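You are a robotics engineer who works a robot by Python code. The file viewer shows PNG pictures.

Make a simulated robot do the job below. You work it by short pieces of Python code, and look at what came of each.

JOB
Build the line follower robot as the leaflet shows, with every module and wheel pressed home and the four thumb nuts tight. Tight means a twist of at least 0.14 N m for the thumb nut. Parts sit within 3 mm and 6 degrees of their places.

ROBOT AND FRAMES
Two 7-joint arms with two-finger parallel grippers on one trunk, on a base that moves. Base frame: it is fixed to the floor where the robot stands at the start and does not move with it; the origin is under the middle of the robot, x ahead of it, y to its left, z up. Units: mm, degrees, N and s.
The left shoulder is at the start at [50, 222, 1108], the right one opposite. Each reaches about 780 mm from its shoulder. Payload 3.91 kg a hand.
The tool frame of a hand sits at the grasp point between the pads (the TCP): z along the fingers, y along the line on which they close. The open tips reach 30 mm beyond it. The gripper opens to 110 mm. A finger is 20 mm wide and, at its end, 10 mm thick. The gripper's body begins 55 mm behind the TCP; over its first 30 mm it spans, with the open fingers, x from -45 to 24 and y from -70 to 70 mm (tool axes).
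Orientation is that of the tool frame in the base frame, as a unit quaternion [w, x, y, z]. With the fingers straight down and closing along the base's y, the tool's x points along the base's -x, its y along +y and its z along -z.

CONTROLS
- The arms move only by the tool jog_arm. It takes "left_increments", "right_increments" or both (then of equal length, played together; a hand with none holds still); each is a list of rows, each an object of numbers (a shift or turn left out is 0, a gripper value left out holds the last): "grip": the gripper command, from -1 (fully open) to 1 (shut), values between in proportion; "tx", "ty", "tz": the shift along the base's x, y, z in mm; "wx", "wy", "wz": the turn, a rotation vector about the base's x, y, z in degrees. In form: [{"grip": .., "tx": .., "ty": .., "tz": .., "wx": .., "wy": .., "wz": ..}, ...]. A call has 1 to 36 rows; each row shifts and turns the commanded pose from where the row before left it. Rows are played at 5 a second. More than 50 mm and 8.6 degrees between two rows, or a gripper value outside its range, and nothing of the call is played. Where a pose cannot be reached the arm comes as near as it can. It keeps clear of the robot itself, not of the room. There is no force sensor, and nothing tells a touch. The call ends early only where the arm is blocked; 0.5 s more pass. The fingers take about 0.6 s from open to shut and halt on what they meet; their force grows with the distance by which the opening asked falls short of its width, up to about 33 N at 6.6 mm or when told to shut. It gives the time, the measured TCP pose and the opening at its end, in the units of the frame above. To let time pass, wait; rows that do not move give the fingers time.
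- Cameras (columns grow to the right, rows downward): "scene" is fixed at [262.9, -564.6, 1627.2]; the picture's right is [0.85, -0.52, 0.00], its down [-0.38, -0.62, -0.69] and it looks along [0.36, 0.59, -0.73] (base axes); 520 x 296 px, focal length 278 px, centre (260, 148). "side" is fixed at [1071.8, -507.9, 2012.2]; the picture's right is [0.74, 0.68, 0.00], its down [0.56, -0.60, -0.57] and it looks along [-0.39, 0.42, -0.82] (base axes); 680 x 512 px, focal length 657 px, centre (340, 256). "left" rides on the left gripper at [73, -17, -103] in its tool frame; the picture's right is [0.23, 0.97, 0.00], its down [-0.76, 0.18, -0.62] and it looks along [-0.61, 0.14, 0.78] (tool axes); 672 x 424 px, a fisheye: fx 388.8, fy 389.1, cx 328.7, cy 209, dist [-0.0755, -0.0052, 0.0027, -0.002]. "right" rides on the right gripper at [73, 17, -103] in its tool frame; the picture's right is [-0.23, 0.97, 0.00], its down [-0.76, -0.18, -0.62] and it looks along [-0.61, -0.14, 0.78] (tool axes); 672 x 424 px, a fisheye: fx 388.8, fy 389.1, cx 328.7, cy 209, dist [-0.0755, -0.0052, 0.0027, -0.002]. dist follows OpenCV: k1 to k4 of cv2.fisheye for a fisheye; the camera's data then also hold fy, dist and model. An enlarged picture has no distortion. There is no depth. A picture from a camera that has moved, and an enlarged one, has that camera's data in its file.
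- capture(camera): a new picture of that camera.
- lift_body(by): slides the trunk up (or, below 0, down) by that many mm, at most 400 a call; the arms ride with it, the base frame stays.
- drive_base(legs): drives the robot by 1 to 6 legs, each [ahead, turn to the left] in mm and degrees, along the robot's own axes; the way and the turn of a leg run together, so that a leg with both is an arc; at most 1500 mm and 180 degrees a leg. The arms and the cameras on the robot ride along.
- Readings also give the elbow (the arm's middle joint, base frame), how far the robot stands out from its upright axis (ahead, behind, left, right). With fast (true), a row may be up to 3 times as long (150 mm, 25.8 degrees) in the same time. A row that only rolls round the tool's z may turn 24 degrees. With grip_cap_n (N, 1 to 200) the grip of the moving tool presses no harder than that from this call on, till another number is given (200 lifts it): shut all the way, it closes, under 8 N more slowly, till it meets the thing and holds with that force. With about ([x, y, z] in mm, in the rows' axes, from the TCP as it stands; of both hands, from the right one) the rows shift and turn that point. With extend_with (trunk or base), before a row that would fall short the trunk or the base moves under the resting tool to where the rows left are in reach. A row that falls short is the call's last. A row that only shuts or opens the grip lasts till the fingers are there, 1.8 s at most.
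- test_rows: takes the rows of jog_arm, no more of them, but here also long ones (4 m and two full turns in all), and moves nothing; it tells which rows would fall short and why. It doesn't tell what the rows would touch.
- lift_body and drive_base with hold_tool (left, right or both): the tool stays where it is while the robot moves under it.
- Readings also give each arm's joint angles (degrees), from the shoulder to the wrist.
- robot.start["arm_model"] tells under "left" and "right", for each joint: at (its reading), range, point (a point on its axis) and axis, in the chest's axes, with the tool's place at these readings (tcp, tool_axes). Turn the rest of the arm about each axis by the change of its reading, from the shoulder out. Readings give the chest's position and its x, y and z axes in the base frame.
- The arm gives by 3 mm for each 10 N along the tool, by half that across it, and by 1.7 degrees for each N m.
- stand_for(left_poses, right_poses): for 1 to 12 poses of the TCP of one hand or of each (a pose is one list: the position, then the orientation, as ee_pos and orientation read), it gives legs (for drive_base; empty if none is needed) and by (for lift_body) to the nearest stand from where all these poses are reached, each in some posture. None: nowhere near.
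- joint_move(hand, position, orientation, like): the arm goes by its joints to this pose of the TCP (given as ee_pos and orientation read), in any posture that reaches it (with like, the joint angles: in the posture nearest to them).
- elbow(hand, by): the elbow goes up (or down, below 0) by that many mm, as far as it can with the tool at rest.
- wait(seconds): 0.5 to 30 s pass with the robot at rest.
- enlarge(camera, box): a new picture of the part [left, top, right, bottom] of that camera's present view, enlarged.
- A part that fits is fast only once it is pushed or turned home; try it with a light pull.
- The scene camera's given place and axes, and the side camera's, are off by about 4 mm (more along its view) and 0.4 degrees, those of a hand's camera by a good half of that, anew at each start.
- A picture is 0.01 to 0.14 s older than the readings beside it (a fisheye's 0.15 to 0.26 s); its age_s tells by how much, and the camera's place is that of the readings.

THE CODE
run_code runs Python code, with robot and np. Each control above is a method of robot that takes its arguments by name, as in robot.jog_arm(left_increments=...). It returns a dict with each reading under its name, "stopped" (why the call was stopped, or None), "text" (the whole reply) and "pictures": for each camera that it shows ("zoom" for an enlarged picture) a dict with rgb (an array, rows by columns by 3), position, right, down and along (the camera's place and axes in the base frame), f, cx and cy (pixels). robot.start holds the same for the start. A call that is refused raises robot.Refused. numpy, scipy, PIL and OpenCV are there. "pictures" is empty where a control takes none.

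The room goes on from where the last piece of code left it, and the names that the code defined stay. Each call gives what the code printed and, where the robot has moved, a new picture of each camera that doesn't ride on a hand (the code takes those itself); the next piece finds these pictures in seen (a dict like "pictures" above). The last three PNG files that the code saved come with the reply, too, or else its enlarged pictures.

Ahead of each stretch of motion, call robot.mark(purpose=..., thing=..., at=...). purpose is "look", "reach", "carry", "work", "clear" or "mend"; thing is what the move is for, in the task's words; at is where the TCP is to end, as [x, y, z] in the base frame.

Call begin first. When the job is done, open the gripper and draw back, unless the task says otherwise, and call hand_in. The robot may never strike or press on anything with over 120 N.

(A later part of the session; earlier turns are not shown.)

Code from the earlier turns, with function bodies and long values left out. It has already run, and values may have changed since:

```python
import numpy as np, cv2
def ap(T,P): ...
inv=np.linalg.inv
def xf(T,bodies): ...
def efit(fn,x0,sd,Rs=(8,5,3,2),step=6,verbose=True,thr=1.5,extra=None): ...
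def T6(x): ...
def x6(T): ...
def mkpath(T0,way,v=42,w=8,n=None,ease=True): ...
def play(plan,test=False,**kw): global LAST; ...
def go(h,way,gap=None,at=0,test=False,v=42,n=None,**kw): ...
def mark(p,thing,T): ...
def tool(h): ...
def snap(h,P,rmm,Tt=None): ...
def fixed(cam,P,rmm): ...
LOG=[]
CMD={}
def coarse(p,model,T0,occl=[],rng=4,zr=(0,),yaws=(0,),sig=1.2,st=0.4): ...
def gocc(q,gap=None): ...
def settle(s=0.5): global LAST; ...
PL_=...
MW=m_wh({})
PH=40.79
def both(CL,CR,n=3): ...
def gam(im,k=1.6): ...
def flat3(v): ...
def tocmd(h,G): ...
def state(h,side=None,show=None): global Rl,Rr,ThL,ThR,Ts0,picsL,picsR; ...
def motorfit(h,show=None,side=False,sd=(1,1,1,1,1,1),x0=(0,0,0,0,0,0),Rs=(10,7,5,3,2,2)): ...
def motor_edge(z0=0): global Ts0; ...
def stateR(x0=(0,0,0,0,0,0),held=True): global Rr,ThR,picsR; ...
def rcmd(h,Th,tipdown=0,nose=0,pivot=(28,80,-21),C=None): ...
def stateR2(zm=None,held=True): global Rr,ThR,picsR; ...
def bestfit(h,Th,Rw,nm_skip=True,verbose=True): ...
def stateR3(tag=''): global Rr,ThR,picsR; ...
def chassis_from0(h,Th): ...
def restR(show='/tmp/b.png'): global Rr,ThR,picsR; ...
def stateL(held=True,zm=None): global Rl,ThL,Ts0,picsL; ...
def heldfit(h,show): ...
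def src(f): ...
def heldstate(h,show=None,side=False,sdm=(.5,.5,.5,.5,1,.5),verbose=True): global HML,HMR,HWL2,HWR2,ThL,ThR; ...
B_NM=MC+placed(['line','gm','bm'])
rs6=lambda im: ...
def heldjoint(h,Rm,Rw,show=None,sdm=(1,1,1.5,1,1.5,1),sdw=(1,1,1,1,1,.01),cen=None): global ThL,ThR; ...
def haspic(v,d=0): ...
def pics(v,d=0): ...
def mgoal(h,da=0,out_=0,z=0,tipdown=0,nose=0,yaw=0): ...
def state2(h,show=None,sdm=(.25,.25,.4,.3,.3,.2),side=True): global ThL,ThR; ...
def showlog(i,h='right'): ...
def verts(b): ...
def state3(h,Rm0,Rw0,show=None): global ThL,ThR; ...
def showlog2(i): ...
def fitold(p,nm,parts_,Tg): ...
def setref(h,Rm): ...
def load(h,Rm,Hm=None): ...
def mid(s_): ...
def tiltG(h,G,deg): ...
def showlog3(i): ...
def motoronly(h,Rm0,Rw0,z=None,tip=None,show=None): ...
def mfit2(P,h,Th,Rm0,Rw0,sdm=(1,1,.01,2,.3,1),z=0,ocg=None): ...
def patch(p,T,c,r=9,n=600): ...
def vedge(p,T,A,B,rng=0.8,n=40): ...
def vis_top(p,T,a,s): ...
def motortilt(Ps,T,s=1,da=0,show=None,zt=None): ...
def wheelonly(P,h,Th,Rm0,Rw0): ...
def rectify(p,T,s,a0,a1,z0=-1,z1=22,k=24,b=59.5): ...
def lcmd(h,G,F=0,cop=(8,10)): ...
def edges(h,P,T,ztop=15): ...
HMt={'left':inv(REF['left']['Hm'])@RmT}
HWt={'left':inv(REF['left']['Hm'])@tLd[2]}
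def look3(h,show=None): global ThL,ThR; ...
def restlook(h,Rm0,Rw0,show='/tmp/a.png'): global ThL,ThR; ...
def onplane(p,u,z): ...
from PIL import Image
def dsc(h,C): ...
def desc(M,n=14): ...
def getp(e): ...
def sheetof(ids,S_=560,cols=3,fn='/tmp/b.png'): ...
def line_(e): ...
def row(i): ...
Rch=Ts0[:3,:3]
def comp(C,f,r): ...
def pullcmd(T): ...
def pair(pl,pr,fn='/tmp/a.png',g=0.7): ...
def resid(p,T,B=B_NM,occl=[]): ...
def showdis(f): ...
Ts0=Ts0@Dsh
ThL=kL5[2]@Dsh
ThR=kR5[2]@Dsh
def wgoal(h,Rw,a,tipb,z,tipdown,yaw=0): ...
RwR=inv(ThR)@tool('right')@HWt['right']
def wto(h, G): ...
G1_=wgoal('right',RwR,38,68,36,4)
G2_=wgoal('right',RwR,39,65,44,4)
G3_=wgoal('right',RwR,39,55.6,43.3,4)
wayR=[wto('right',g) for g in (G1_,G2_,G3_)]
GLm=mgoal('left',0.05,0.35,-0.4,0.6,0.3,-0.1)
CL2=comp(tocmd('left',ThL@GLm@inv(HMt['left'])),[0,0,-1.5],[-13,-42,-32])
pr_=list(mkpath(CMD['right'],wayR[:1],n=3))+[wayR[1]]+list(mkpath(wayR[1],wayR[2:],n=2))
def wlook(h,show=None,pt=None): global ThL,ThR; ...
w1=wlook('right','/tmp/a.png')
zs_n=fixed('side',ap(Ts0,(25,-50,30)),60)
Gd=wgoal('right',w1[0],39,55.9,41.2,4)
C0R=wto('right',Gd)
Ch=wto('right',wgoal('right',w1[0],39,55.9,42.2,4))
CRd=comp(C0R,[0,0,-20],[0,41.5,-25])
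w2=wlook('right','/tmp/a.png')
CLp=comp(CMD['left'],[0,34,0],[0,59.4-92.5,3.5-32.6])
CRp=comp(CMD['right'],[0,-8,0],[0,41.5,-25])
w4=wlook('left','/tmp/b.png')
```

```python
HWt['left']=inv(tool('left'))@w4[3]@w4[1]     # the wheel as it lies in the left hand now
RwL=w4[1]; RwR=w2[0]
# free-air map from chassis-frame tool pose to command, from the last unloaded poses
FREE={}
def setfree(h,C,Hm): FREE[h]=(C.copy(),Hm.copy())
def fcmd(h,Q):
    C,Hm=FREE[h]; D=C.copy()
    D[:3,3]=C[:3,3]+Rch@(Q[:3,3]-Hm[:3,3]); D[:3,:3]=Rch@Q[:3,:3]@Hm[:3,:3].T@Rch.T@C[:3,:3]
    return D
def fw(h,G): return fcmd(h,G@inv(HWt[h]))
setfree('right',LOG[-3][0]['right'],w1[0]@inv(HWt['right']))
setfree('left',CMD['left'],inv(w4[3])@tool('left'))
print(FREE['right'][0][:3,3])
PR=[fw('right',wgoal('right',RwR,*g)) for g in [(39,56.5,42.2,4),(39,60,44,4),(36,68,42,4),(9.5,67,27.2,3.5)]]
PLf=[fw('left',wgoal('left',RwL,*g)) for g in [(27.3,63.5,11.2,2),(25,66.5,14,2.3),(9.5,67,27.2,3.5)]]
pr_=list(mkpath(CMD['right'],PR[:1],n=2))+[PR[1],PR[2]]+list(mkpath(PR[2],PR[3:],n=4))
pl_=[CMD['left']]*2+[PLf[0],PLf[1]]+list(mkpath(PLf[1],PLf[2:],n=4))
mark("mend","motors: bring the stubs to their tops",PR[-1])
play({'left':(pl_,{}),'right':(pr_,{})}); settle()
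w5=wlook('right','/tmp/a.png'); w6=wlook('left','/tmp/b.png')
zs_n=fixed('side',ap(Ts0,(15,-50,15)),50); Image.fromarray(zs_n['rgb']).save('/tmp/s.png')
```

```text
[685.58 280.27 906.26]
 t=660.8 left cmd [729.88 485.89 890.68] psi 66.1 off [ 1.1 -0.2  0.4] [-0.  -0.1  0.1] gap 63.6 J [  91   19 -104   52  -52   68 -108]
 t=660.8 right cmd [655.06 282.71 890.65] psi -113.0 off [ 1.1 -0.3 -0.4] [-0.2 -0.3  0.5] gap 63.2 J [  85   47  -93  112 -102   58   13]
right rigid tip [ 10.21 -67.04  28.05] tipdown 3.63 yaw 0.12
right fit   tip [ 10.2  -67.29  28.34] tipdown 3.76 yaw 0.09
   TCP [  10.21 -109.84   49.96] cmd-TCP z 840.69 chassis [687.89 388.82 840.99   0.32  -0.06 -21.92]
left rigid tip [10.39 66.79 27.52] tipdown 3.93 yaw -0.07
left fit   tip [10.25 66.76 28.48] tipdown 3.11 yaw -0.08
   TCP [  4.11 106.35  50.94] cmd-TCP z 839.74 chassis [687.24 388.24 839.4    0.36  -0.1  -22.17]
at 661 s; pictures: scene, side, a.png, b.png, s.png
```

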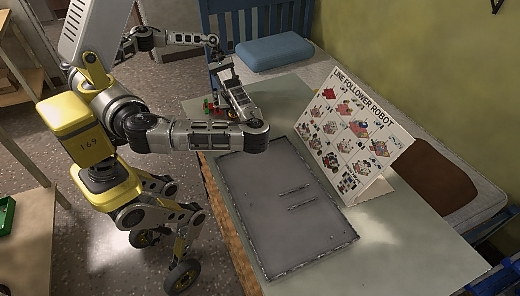

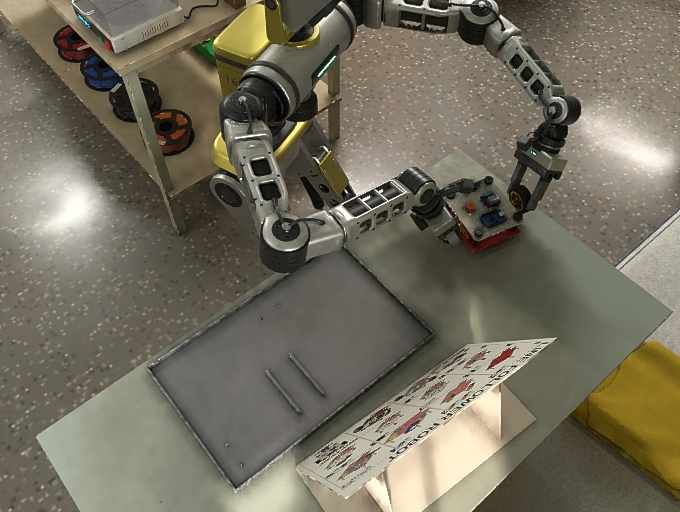

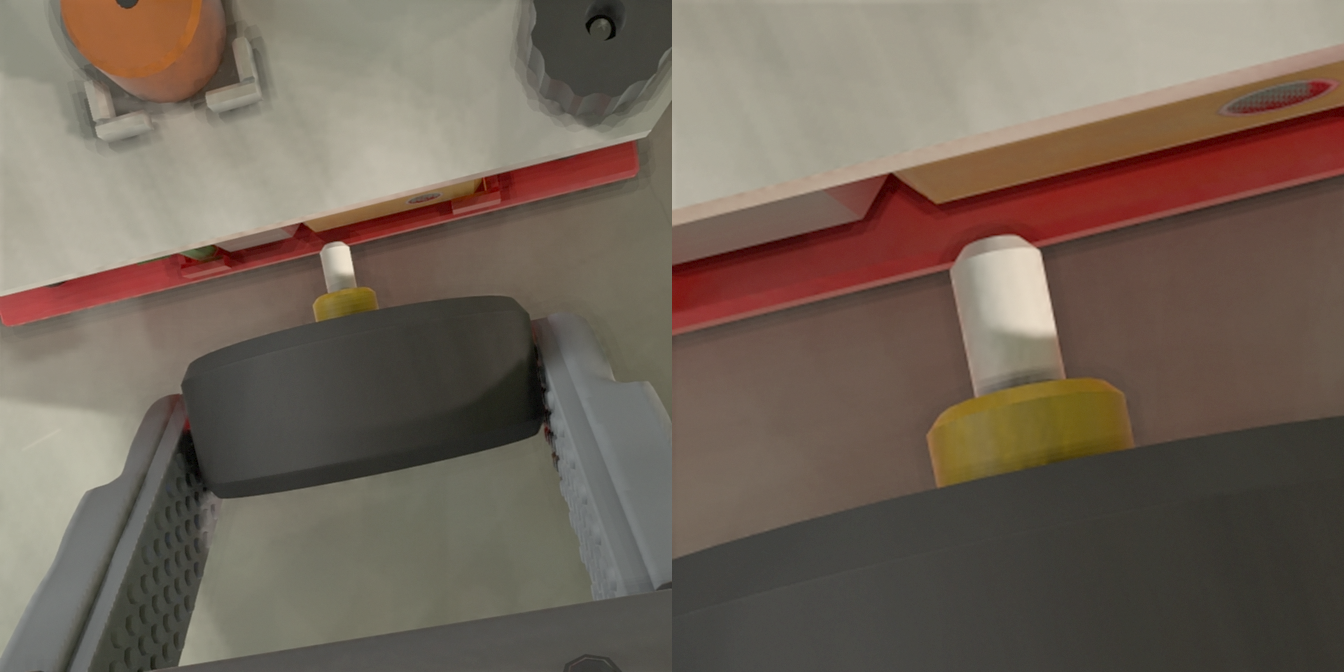

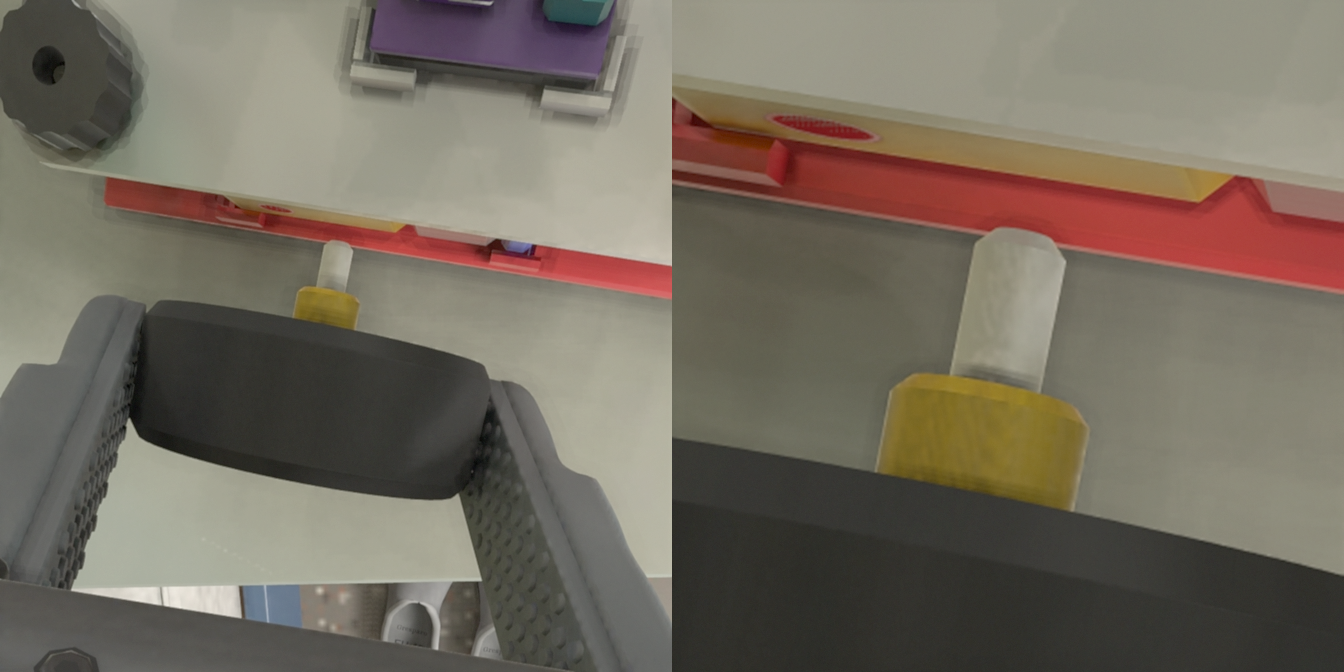

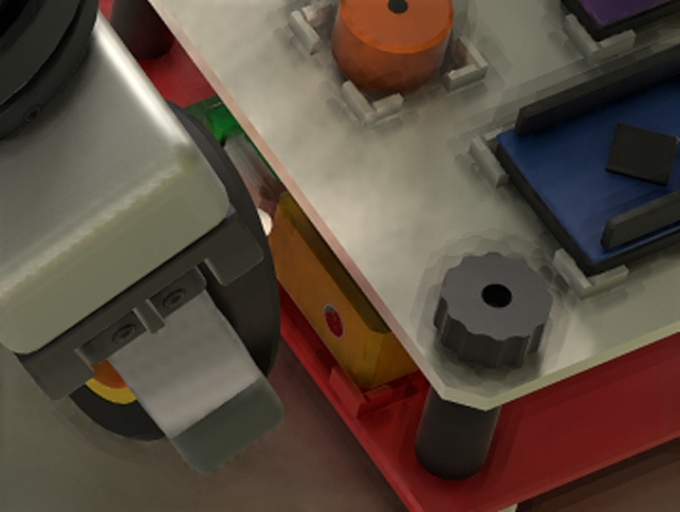

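```python
def refitW(h,w,it=3):
    Tt=tool(h); P=w[2]; oc=gocc(P[0]); W=Tt@HWt[h]; Th=w[3]
    for k in range(it):
        fn=lambda x:[(p,xf(W@T6(x),MW)+oc) for p in P[:2]]
        x=efit(fn,np.zeros(6),(1,1,1,1,1,0.01),Rs=(6,4,3,2,2),step=3,verbose=False)
        W=W@T6(x); R_=inv(Th)@W
        print(h,'tip',ap(R_,(0,0,PH)).round(2),'centre',ap(R_,(0,0,12)).round(2),'tipdown %.2f yaw %.2f'%(-np.degrees(R_[2,2]),np.degrees(R_[0,2])))
    return inv(Tt)@W
HL_=refitW('left',w6); HR_=refitW('right',w5)
def mlook(h,show=None):
    s=1 if h=='left' else -1
    Tt=tool(h); Th=ThL if s>0 else ThR; Mm=PL_['bm' if s>0 else 'gm'][1]; N=T6([8,s*49.96,0.6,0,0,0]); W=Tt@HWt[h]; M=Th@N
    P=[snap(h,ap(W,(0,0,28)),55,Tt),snap(h,ap(M,(22,s*9,8)),20,Tt),snap(h,ap(M,(-22,s*9,8)),20,Tt),snap(h,ap(M,(0,s*9,8)),22,Tt),snap(h,ap(Th,(5,s*35,35)),78,Tt)]
    oc=gocc(P[0])+xf(W,MW)
    fn=lambda x:[(p,xf(Th@T6(x[:6]),B_NM)+xf(Th@T6(x[:6])@N@T6(x[6:]),Mm)+oc) for p in P]
    x=efit(fn,np.zeros(12),(0.5,0.5,0.5,0.2,0.2,0.3)+(0.7,0.7,0.7,1.5,1,0.7),Rs=(10,7,5,3,2,2),step=4,verbose=False)
    Tn=Th@T6(x[:6])
    print(h,'motor da %.2f out %.2f z %.2f | roll out %.2f pitch %.2f yaw %.2f'%(x[6],s*x[7],x[8]+0.6,-s*x[9],x[10],x[11]))
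    edges(h,P,Tn,ztop=13)
    if show: Image.fromarray(np.hstack([gam(P[i]['rgb'],1.5) for i in (1,3,2)])).save(show)
    return x,P,Tn
mL0=mlook('left','/tmp/a.png'); mR0=mlook('right','/tmp/b.png')
zsR0=zs_n
zsL0=fixed('side',ap(Ts0,(15,70,25)),50); Image.fromarray(zsL0['rgb']).save('/tmp/s.png')
```

```text
left tip [10.23 66.77 28.59] centre [10.27 95.52 30.16] tipdown 3.12 yaw -0.07
left tip [10.23 66.77 28.61] centre [10.26 95.52 30.18] tipdown 3.12 yaw -0.07
left tip [10.23 66.77 28.61] centre [10.26 95.52 30.18] tipdown 3.12 yaw -0.07
right tip [ 10.21 -67.31  28.47] centre [ 10.17 -96.04  30.37] tipdown 3.78 yaw 0.09
right tip [ 10.21 -67.31  28.49] centre [ 10.17 -96.04  30.39] tipdown 3.79 yaw 0.09
right tip [ 10.21 -67.31  28.49] centre [ 10.17 -96.04  30.39] tipdown 3.78 yaw 0.09
left motor da -0.34 out -0.00 z 0.83 | roll out 1.21 pitch -0.17 yaw 0.28
   edges: rear 38.16 front -23.32 lower 2.49 -> middle 7.27 out(5mm) 0.16 lean out 2.69 nose 4.71
right motor da -0.35 out 0.19 z 0.65 | roll out 0.49 pitch 0.63 yaw -0.06
   edges: rear 38.36 front -23.26 lower 1.32 -> middle 7.74 out(5mm) 0.28 lean out 3.71 nose -6.25
at 661 s; pictures: s.png
```

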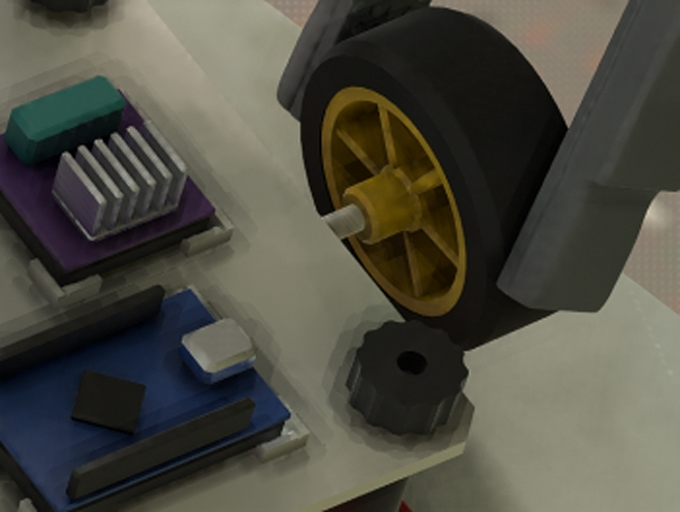

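```python
HWt['left']=HL_; HWt['right']=HR_
HmL=inv(w6[3])@tool('left'); HmR=inv(w5[3])@tool('right')
setfree('left',CMD['left'],HmL); setfree('right',CMD['right'],HmR)
RwL=HmL@HL_; RwR=HmR@HR_
GLi=wgoal('left',RwL,9,52.0,27.6,3.5); GRi=wgoal('right',RwR,9,52.0,27.7,3.5)
wl_=[fw('left',wgoal('left',RwL,9.3,61,27.8,3.5)),fw('left',GLi)]; wr_=[fw('right',wgoal('right',RwR,9.3,61,27.9,3.5)),fw('right',GRi)]
mark("mend","motors: stubs over their tops",wr_[-1])
play({'left':(list(mkpath(CMD['left'],wl_,n=5)),{}),'right':(list(mkpath(CMD['right'],wr_,n=5)),{})}); settle()
w7=wlook('right','/tmp/a.png'); w8=wlook('left','/tmp/b.png')
zs_n=fixed('side',ap(Ts0,(15,-50,15)),50); Image.fromarray(gam(zs_n['rgb'],1.4)).save('/tmp/s.png')
```

```text
t=662.7 left cmd [723.   472.58 889.87] psi 66.1 off [ 1.2 -0.8  0.4] [-0.3 -0.1 -0. ] gap 63.6 J [  91   20 -104   56  -53   66 -105]
 t=662.7 right cmd [659.82 297.2  889.68] psi -112.9 off [ 0.5 -0.  -0.9] [-0.4 -0.2  0.6] gap 63.2 J [  84   44  -93  109 -102   59   14]
right rigid tip [  9.04 -51.74  27.19] tipdown 3.82 yaw 0.07
right fit   tip [  9.09 -51.6   27.34] tipdown 3.58 yaw 0.11
   TCP [  9.05 -94.25  48.68] cmd-TCP z 841.00 chassis [687.37 389.36 840.53   0.3   -0.05 -21.96]
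left rigid tip [ 8.07 52.61 27.91] tipdown 3.40 yaw -0.06
left fit   tip [ 8.02 52.47 28.04] tipdown 3.12 yaw -0.15
   TCP [ 2.   92.08 50.44] cmd-TCP z 839.43 chassis [687.87 387.99 840.07   0.11  -0.14 -22.15]
at 663 s; pictures: scene, side, a.png, b.png, s.png
```

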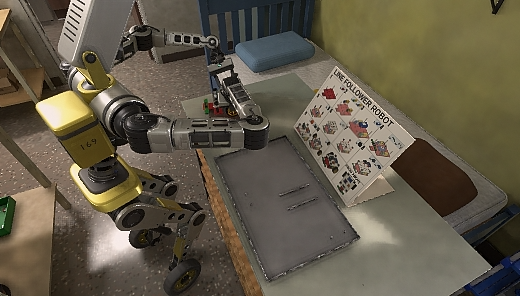

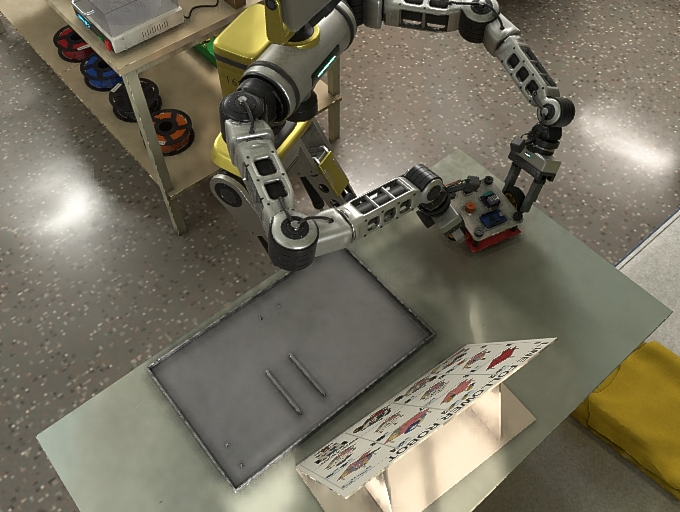

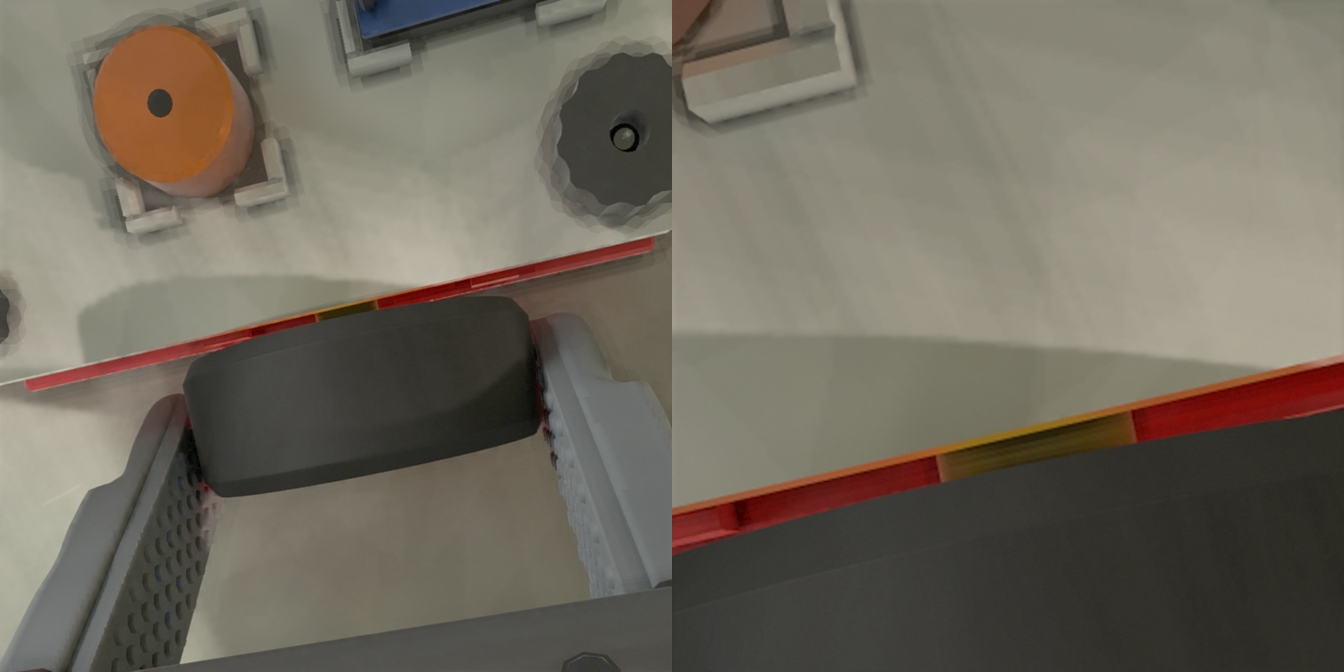

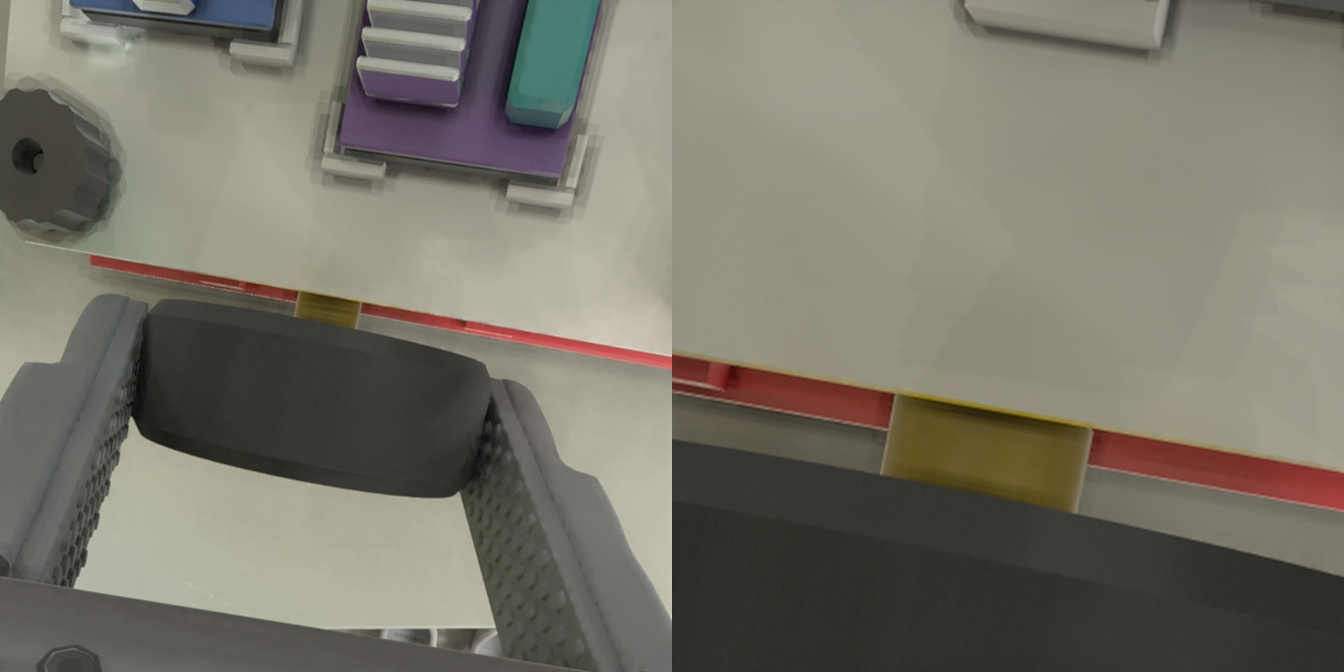

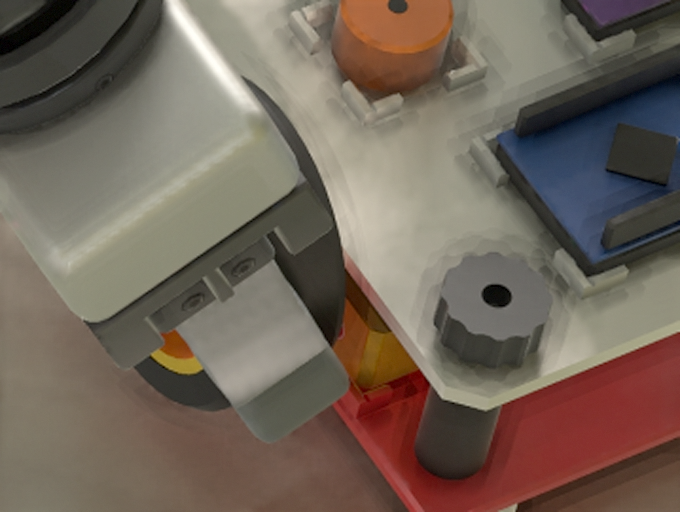

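```python
HmL=inv(w8[3])@tool('left'); HmR=inv(w7[3])@tool('right')
setfree('left',CMD['left'],HmL); setfree('right',CMD['right'],HmR)
RwL=HmL@HWt['left']; RwR=HmR@HWt['right']
def presscmd(h,z,F,tipb=52.0,a=8.8,td=3.3):
    s=1 if h=='left' else -1
    G=wgoal(h,RwL if s>0 else RwR,a,tipb,z,td); Q=G@inv(HWt[h])
    r=np.array([a,s*(tipb+1),z-3])-Q[:3,3]
    return comp(fcmd(h,Q),[0,0,-F],r*0.75)
mark("work","motors: press home",presscmd('right',25.9,24))
both(presscmd('left',26.4,6),presscmd('right',26.7,6,51.8),2)
w9=wlook('right'); w10=wlook('left')
both(presscmd('left',25.6,24),presscmd('right',25.9,24,51.9),5)
w11=wlook('right','/tmp/a.png'); w12=wlook('left','/tmp/b.png')
zs_n=fixed('side',ap(Ts0,(15,-50,15)),50); Image.fromarray(gam(zs_n['rgb'],1.4)).save('/tmp/s.png')
```

```text
t=663.8 left cmd [723.49 471.4  886.72] psi 66.1 off [1.2 0.4 2.2] [-0.1 -0.2 -0. ] gap 63.6 J [  91   20 -104   57  -54   65 -104]
 t=663.8 right cmd [659.7  297.39 887.2 ] psi -112.8 off [ 0.7 -0.2 -0.4] [-0.1 -0.4  0.5] gap 63.2 J [  84   44  -93  109 -103   58   14]
right rigid tip [  8.8  -51.68  26.61] tipdown 3.17 yaw 0.07
right fit   tip [  8.86 -51.52  26.82] tipdown 2.90 yaw 0.14
   TCP [  8.78 -94.44  47.62] cmd-TCP z 839.58 chassis [687.33 388.48 840.43   0.3   -0.11 -22.01]
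left rigid tip [ 8.92 51.79 26.31] tipdown 3.75 yaw 0.01
left fit   tip [ 8.86 51.64 26.45] tipdown 3.46 yaw -0.09
   TCP [ 2.73 91.11 49.07] cmd-TCP z 837.65 chassis [688.22 386.86 839.89   0.09  -0.09 -22.16]
 t=665.5 left cmd [723.7  470.25 881.18] psi 65.8 off [-0.2  1.6  7. ] [-0.7  0.2 -0. ] gap 63.6 J [  91   19 -105   56  -54   65 -104]
 t=665.5 right cmd [660.11 298.34 881.6 ] psi -112.8 off [-0.9 -0.5  4.3] [ 0.3 -0.7  0.5] gap 63.2 J [  84   44  -93  109 -103   58   14]
right rigid tip [  8.5  -51.01  25.26] tipdown 3.34 yaw 0.03
right fit   tip [  8.55 -50.87  25.47] tipdown 3.10 yaw 0.08
   TCP [  8.47 -93.69  46.4 ] cmd-TCP z 835.20 chassis [687.05 388.56 840.26   0.23  -0.09 -21.97]
left rigid tip [ 8.93 50.99 25.1 ] tipdown 4.03 yaw 0.03
left fit   tip [ 8.87 50.87 25.22] tipdown 3.77 yaw -0.07
   TCP [ 2.82 90.2  48.08] cmd-TCP z 833.10 chassis [687.12 387.7  839.65   0.01  -0.05 -22.14]
at 666 s; pictures: scene, side, a.png, b.png, s.png
```

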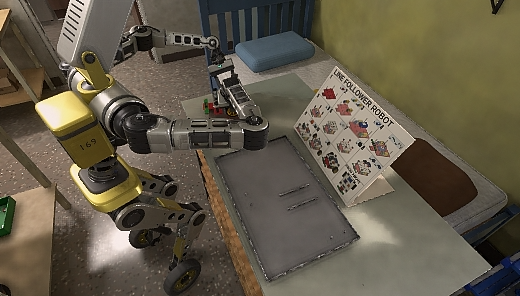

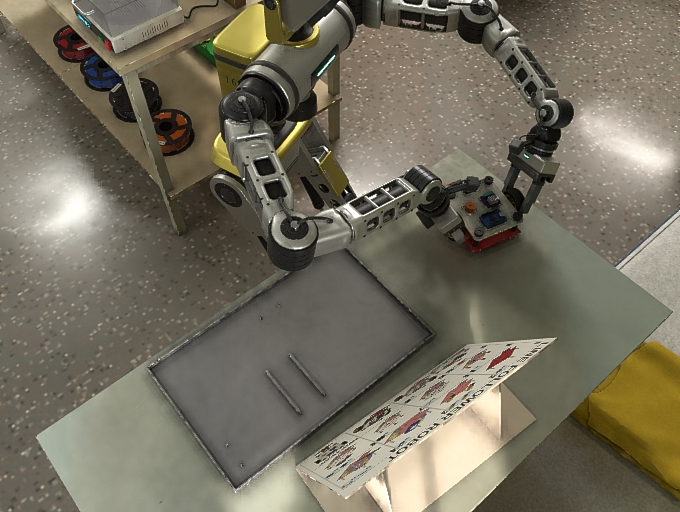

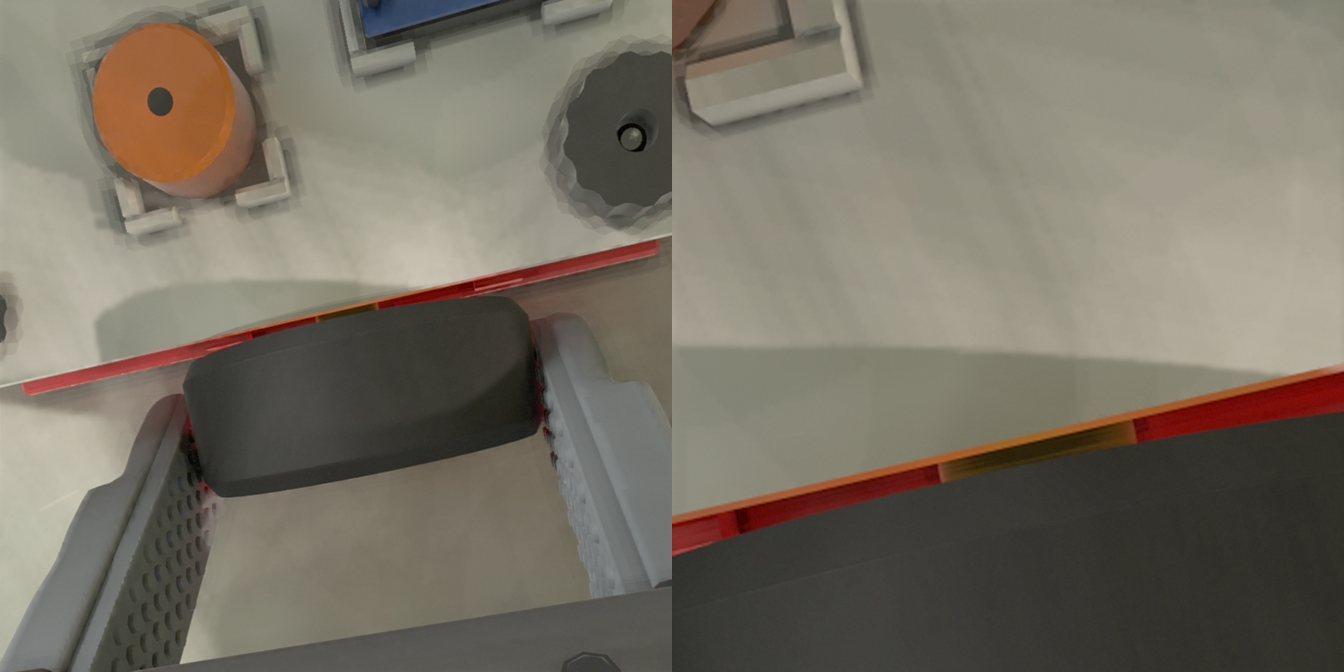

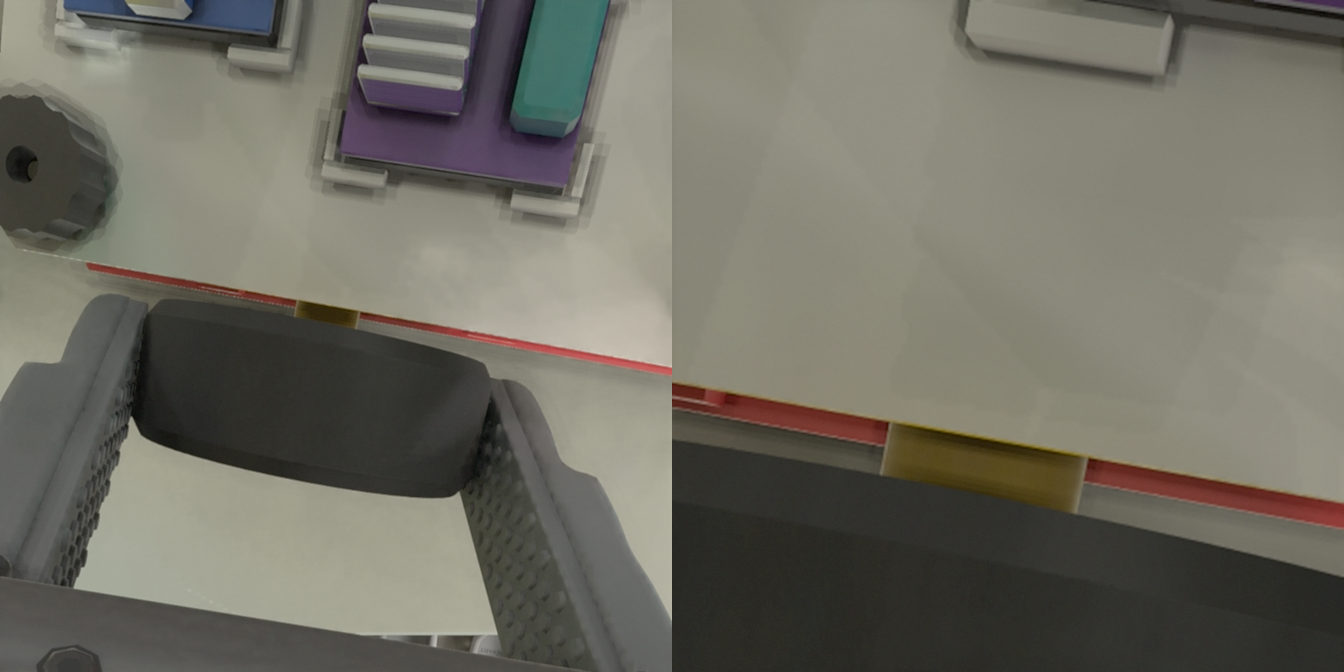

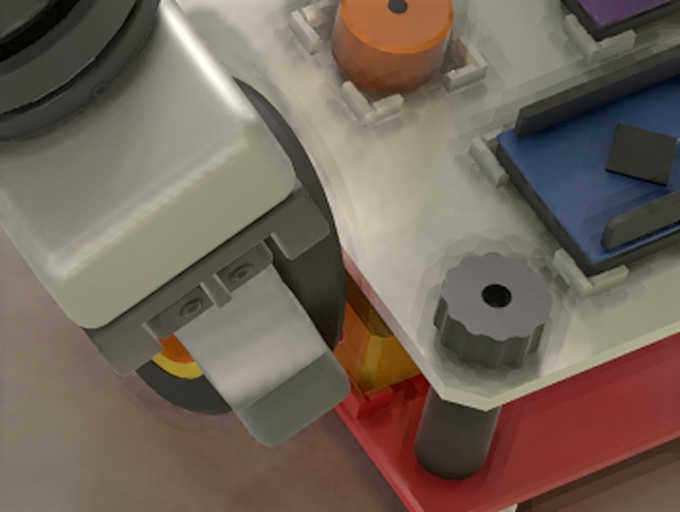

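```python
both(presscmd('left',25.4,30,52.3),presscmd('right',25.5,30,52.2),2)
w13=wlook('right'); w14=wlook('left')
def offpath(h,z):
    R_=RwL if h=='left' else RwR
    C1=presscmd(h,z,0,51.5); C2=presscmd(h,26.8,0,51.7); C3=fw(h,wgoal(h,R_,9,58,27.0,3.3)); C4=fw(h,wgoal(h,R_,9.5,67,27.2,3.3))
    return list(mkpath(CMD[h],[C1],n=4))+[C2,C3,C4]
mark("clear","motors",fw('right',wgoal('right',RwR,9.5,67,27.2,3.3)))
play({'left':(offpath('left',25.3),{}),'right':(offpath('right',25.5),{})}); settle()
w15=wlook('right'); w16=wlook('left')
mL1=mlook('left','/tmp/a.png'); mR1=mlook('right','/tmp/b.png')
zsR1=fixed('side',ap(Ts0,(15,-50,15)),50); Image.fromarray(np.hstack([gam(zsR0['rgb'],1.5),gam(zsR1['rgb'],1.5)])).save('/tmp/s.png')
```

```text
t=666.7 left cmd [723.89 470.14 879.4 ] psi 65.7 off [-0.8  0.4  9.3] [-1.   0.1  0.4] gap 63.6 J [  91   19 -105   56  -54   65 -104]
 t=666.7 right cmd [660.15 298.41 879.6 ] psi -112.8 off [-0.5  0.5  5.5] [ 0.7 -1.   0.5] gap 63.2 J [  84   44  -93  109 -103   58   14]
right rigid tip [  8.49 -50.41  25.19] tipdown 3.36 yaw 0.09
right fit   tip [  8.56 -50.28  25.45] tipdown 3.09 yaw 0.15
   TCP [  8.39 -93.1   46.34] cmd-TCP z 833.26 chassis [687.2  388.66 839.5    0.23  -0.12 -21.98]
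left rigid tip [ 9.53 50.69 24.88] tipdown 4.68 yaw 0.44
left fit   tip [ 9.46 50.56 25.01] tipdown 4.40 yaw 0.32
   TCP [ 3.03 89.59 48.27] cmd-TCP z 831.13 chassis [687.62 387.01 840.21  -0.44   0.24 -22.1 ]
 t=669.0 left cmd [729.8  485.37 889.15] psi 66.2 off [ 1.2 -1.5  1.5] [-0.1  0.2  0.1] gap 63.6 J [  90   19 -104   52  -53   68 -107]
 t=669.0 right cmd [654.39 282.73 889.26] psi -112.8 off [-0.3  0.1 -0.2] [-0.5 -0.6  0.4] gap 63.2 J [  84   48  -92  112 -103   58   14]
right rigid tip [  9.26 -67.57  27.94] tipdown 3.14 yaw 0.24
right fit   tip [  9.26 -67.54  28.02] tipdown 3.06 yaw 0.24
   TCP [   9.02 -110.33   48.93] cmd-TCP z 840.33 chassis [687.59 389.05 839.84   0.23  -0.06 -21.99]
left rigid tip [ 9.69 66.4  27.57] tipdown 3.11 yaw 0.18
left fit   tip [ 9.67 66.4  27.52] tipdown 3.01 yaw 0.12
   TCP [  3.46 105.96  49.91] cmd-TCP z 839.24 chassis [688.06 386.8  839.16   0.37   0.03 -22.12]
left motor da -0.04 out 0.12 z 0.20 | roll out 0.24 pitch -0.25 yaw -0.08
   edges: rear 38.19 front -23.13 lower 1.62 -> middle 7.44 out(5mm) 0.09 lean out 2.27 nose 4.01
right motor da -0.02 out 0.03 z -0.15 | roll out -0.42 pitch -0.03 yaw -0.15
   edges: rear 38.50 front -22.49 lower 1.70 -> middle 7.96 out(5mm) -0.06 lean out 3.58 nose -5.06
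at 669 s; pictures: scene, side, s.png
```

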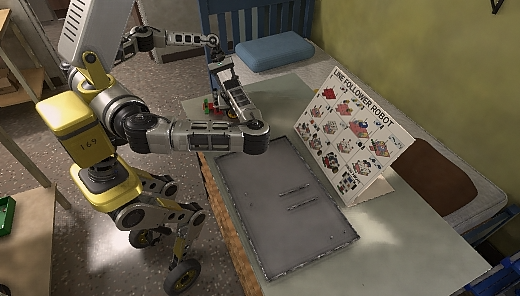

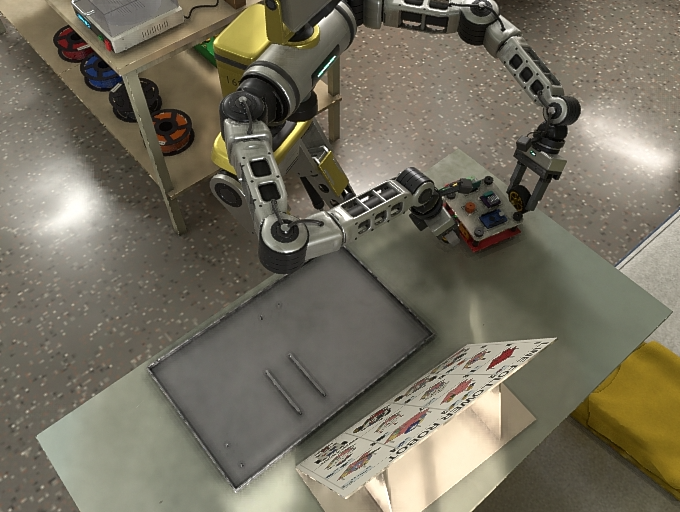

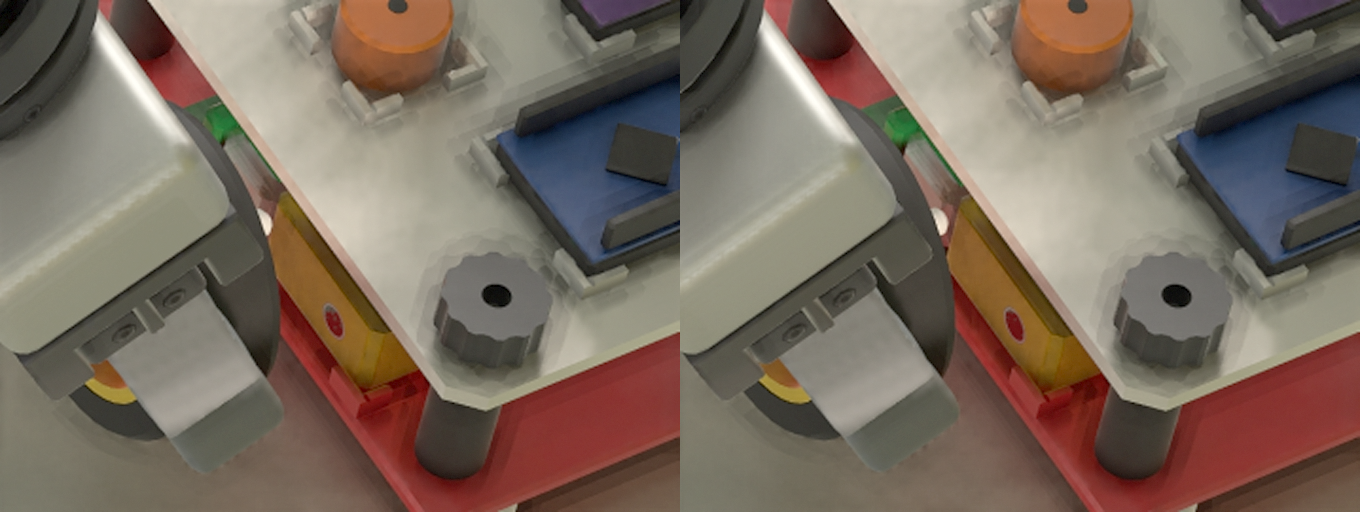

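```python
HmL=inv(w16[3])@tool('left'); HmR=inv(w15[3])@tool('right')
setfree('left',CMD['left'],HmL); setfree('right',CMD['right'],HmR)
RwL=HmL@HWt['left']; RwR=HmR@HWt['right']
AX={'left':(27.7,11.4),'right':(28.1,11.9)}
def axcmd(h,tipb,dz=0,td=0.2,da=0):
    return fw(h,wgoal(h,RwL if h=='left' else RwR,AX[h][0]+da,tipb,AX[h][1]+dz,td))
mark("carry","wheels",axcmd('right',61.5))
play({h:(list(mkpath(CMD[h],[axcmd(h,65.5,2,0.5,-2),axcmd(h,61.7,0.3)],n=7)),{}) for h in('left','right')}); settle()
w17=wlook('right','/tmp/a.png'); w18=wlook('left','/tmp/b.png')
zs_n=fixed('side',ap(Ts0,(25,-58,12)),30); Image.fromarray(gam(zs_n['rgb'],1.5)).save('/tmp/s.png')
```

```text
t=671.2 left cmd [745.32 475.12 871.36] psi 66.9 off [1.2 0.8 1.4] [0.1 0.2 0.4] gap 63.5 J [  86   13 -102   40  -51   71 -113]
 t=671.2 right cmd [673.95 279.93 871.45] psi -112.5 off [-0.   0.3 -1. ] [-0.3 -0.6  0.5] gap 63.2 J [  81   48  -93  108 -104   52    9]
right rigid tip [ 27.24 -61.09  12.71] tipdown -0.04 yaw -0.30
right fit   tip [ 27.23 -61.08  12.82] tipdown -0.12 yaw -0.29
   TCP [  27.41 -104.95   31.29] cmd-TCP z 840.16 chassis [687.7  388.26 839.86   0.24  -0.13 -21.99]
left rigid tip [27.65 62.46 11.81] tipdown 0.40 yaw 0.09
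left fit   tip [27.61 62.46 11.84] tipdown 0.32 yaw 0.05
   TCP [ 21.53 103.04  32.27] cmd-TCP z 839.10 chassis [687.64 387.81 839.48   0.36  -0.08 -22.1 ]
at 672 s; pictures: scene, side, a.png, b.png, s.png
```

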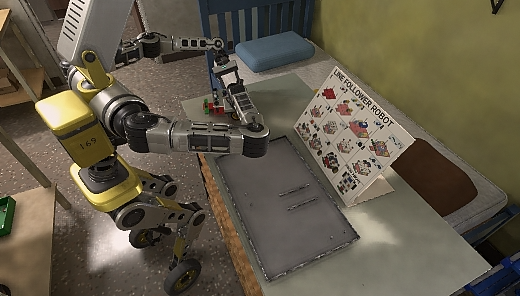

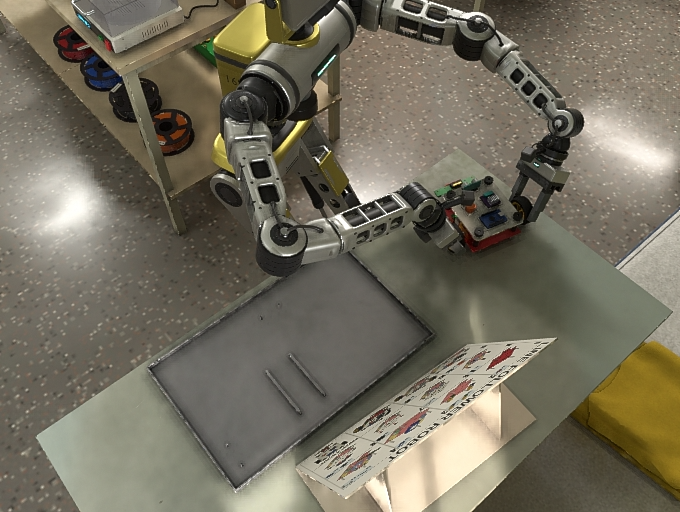

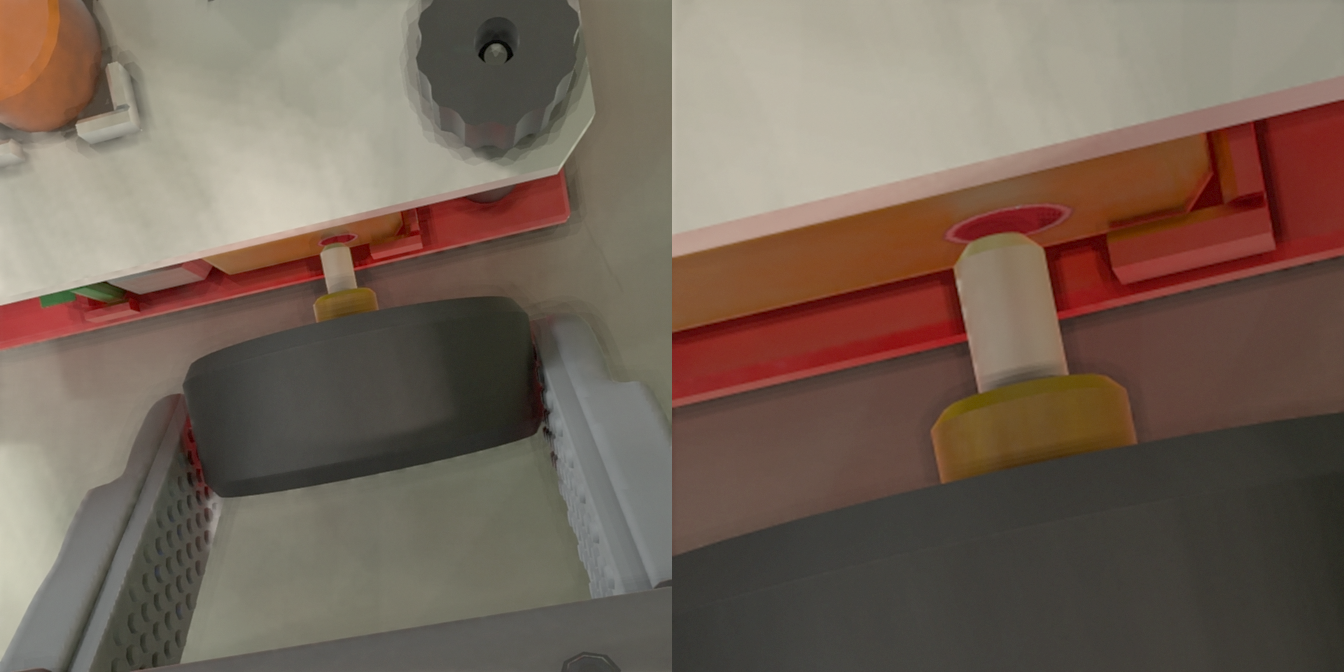

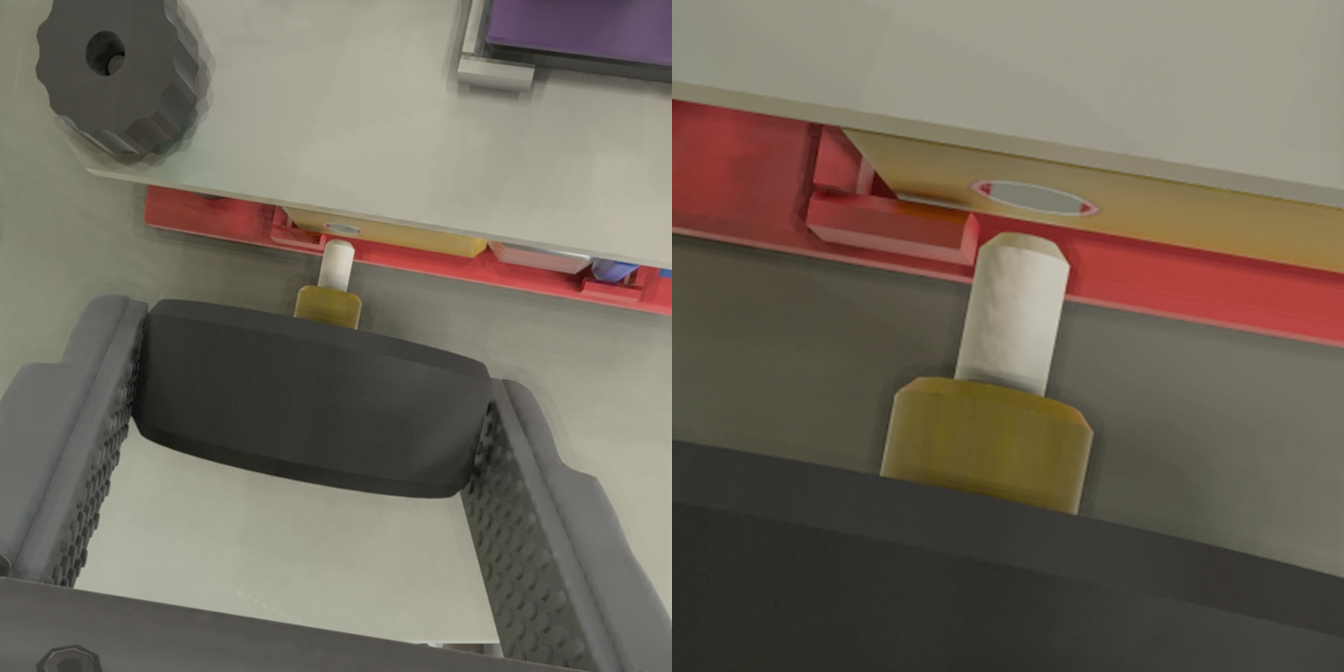

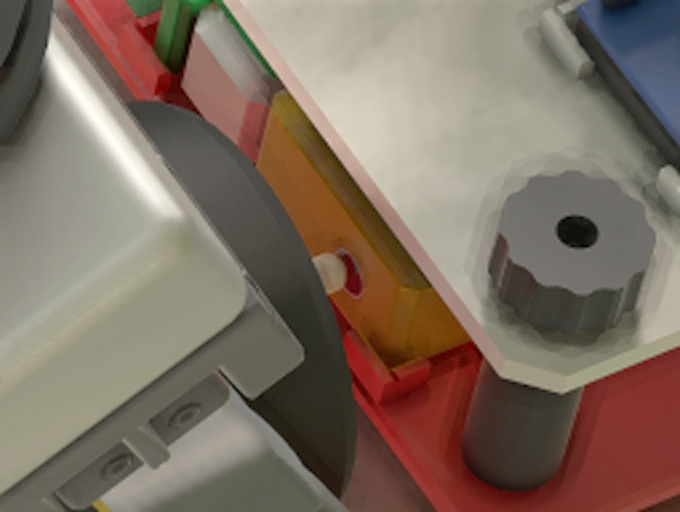

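```python
HmL=inv(w18[3])@tool('left'); HmR=inv(w17[3])@tool('right')
setfree('left',CMD['left'],HmL); setfree('right',CMD['right'],HmR)
RwL=HmL@HWt['left']; RwR=HmR@HWt['right']
AX={'left':(27.4,11.4),'right':(27.95,11.75)}
mark("carry","wheels",axcmd('right',55))
play({h:([axcmd(h,61.0)]*2+list(mkpath(axcmd(h,61.0),[axcmd(h,55)],n=4)),{}) for h in('left','right')}); settle()
w19=wlook('right','/tmp/a.png'); w20=wlook('left','/tmp/b.png')
zsA=fixed('side',ap(Ts0,(45,-20,10)),70); Image.fromarray(gam(zsA['rgb'],1.5)).save('/tmp/s.png')
```

```text
t=673.4 left cmd [742.34 468.36 870.79] psi 66.8 off [ 0.6 -1.   1.7] [ 0.1 -0.3  0.3] gap 63.5 J [  86   14 -102   42  -51   69 -112]
 t=673.4 right cmd [676.76 285.45 870.7 ] psi -112.8 off [-1.1 -2.3  0. ] [-0.6 -0.3  0.4] gap 63.2 J [  81   47  -93  107 -104   53    9]
right rigid tip [ 28.01 -56.57  11.75] tipdown 0.13 yaw 0.37
right fit   tip [ 28.01 -56.54  11.84] tipdown 0.04 yaw 0.39
   TCP [  27.66 -100.38   30.46] cmd-TCP z 840.23 chassis [687.5  388.97 839.8   -0.13   0.13 -21.77]
left rigid tip [27.39 54.23 11.77] tipdown 0.27 yaw -0.28
left fit   tip [27.35 54.23 11.79] tipdown 0.20 yaw -0.35
   TCP [21.45 94.89 32.1 ] cmd-TCP z 838.68 chassis [687.71 387.13 839.36   0.33  -0.1  -21.93]
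at 674 s; pictures: scene, side, a.png, b.png, s.png
```

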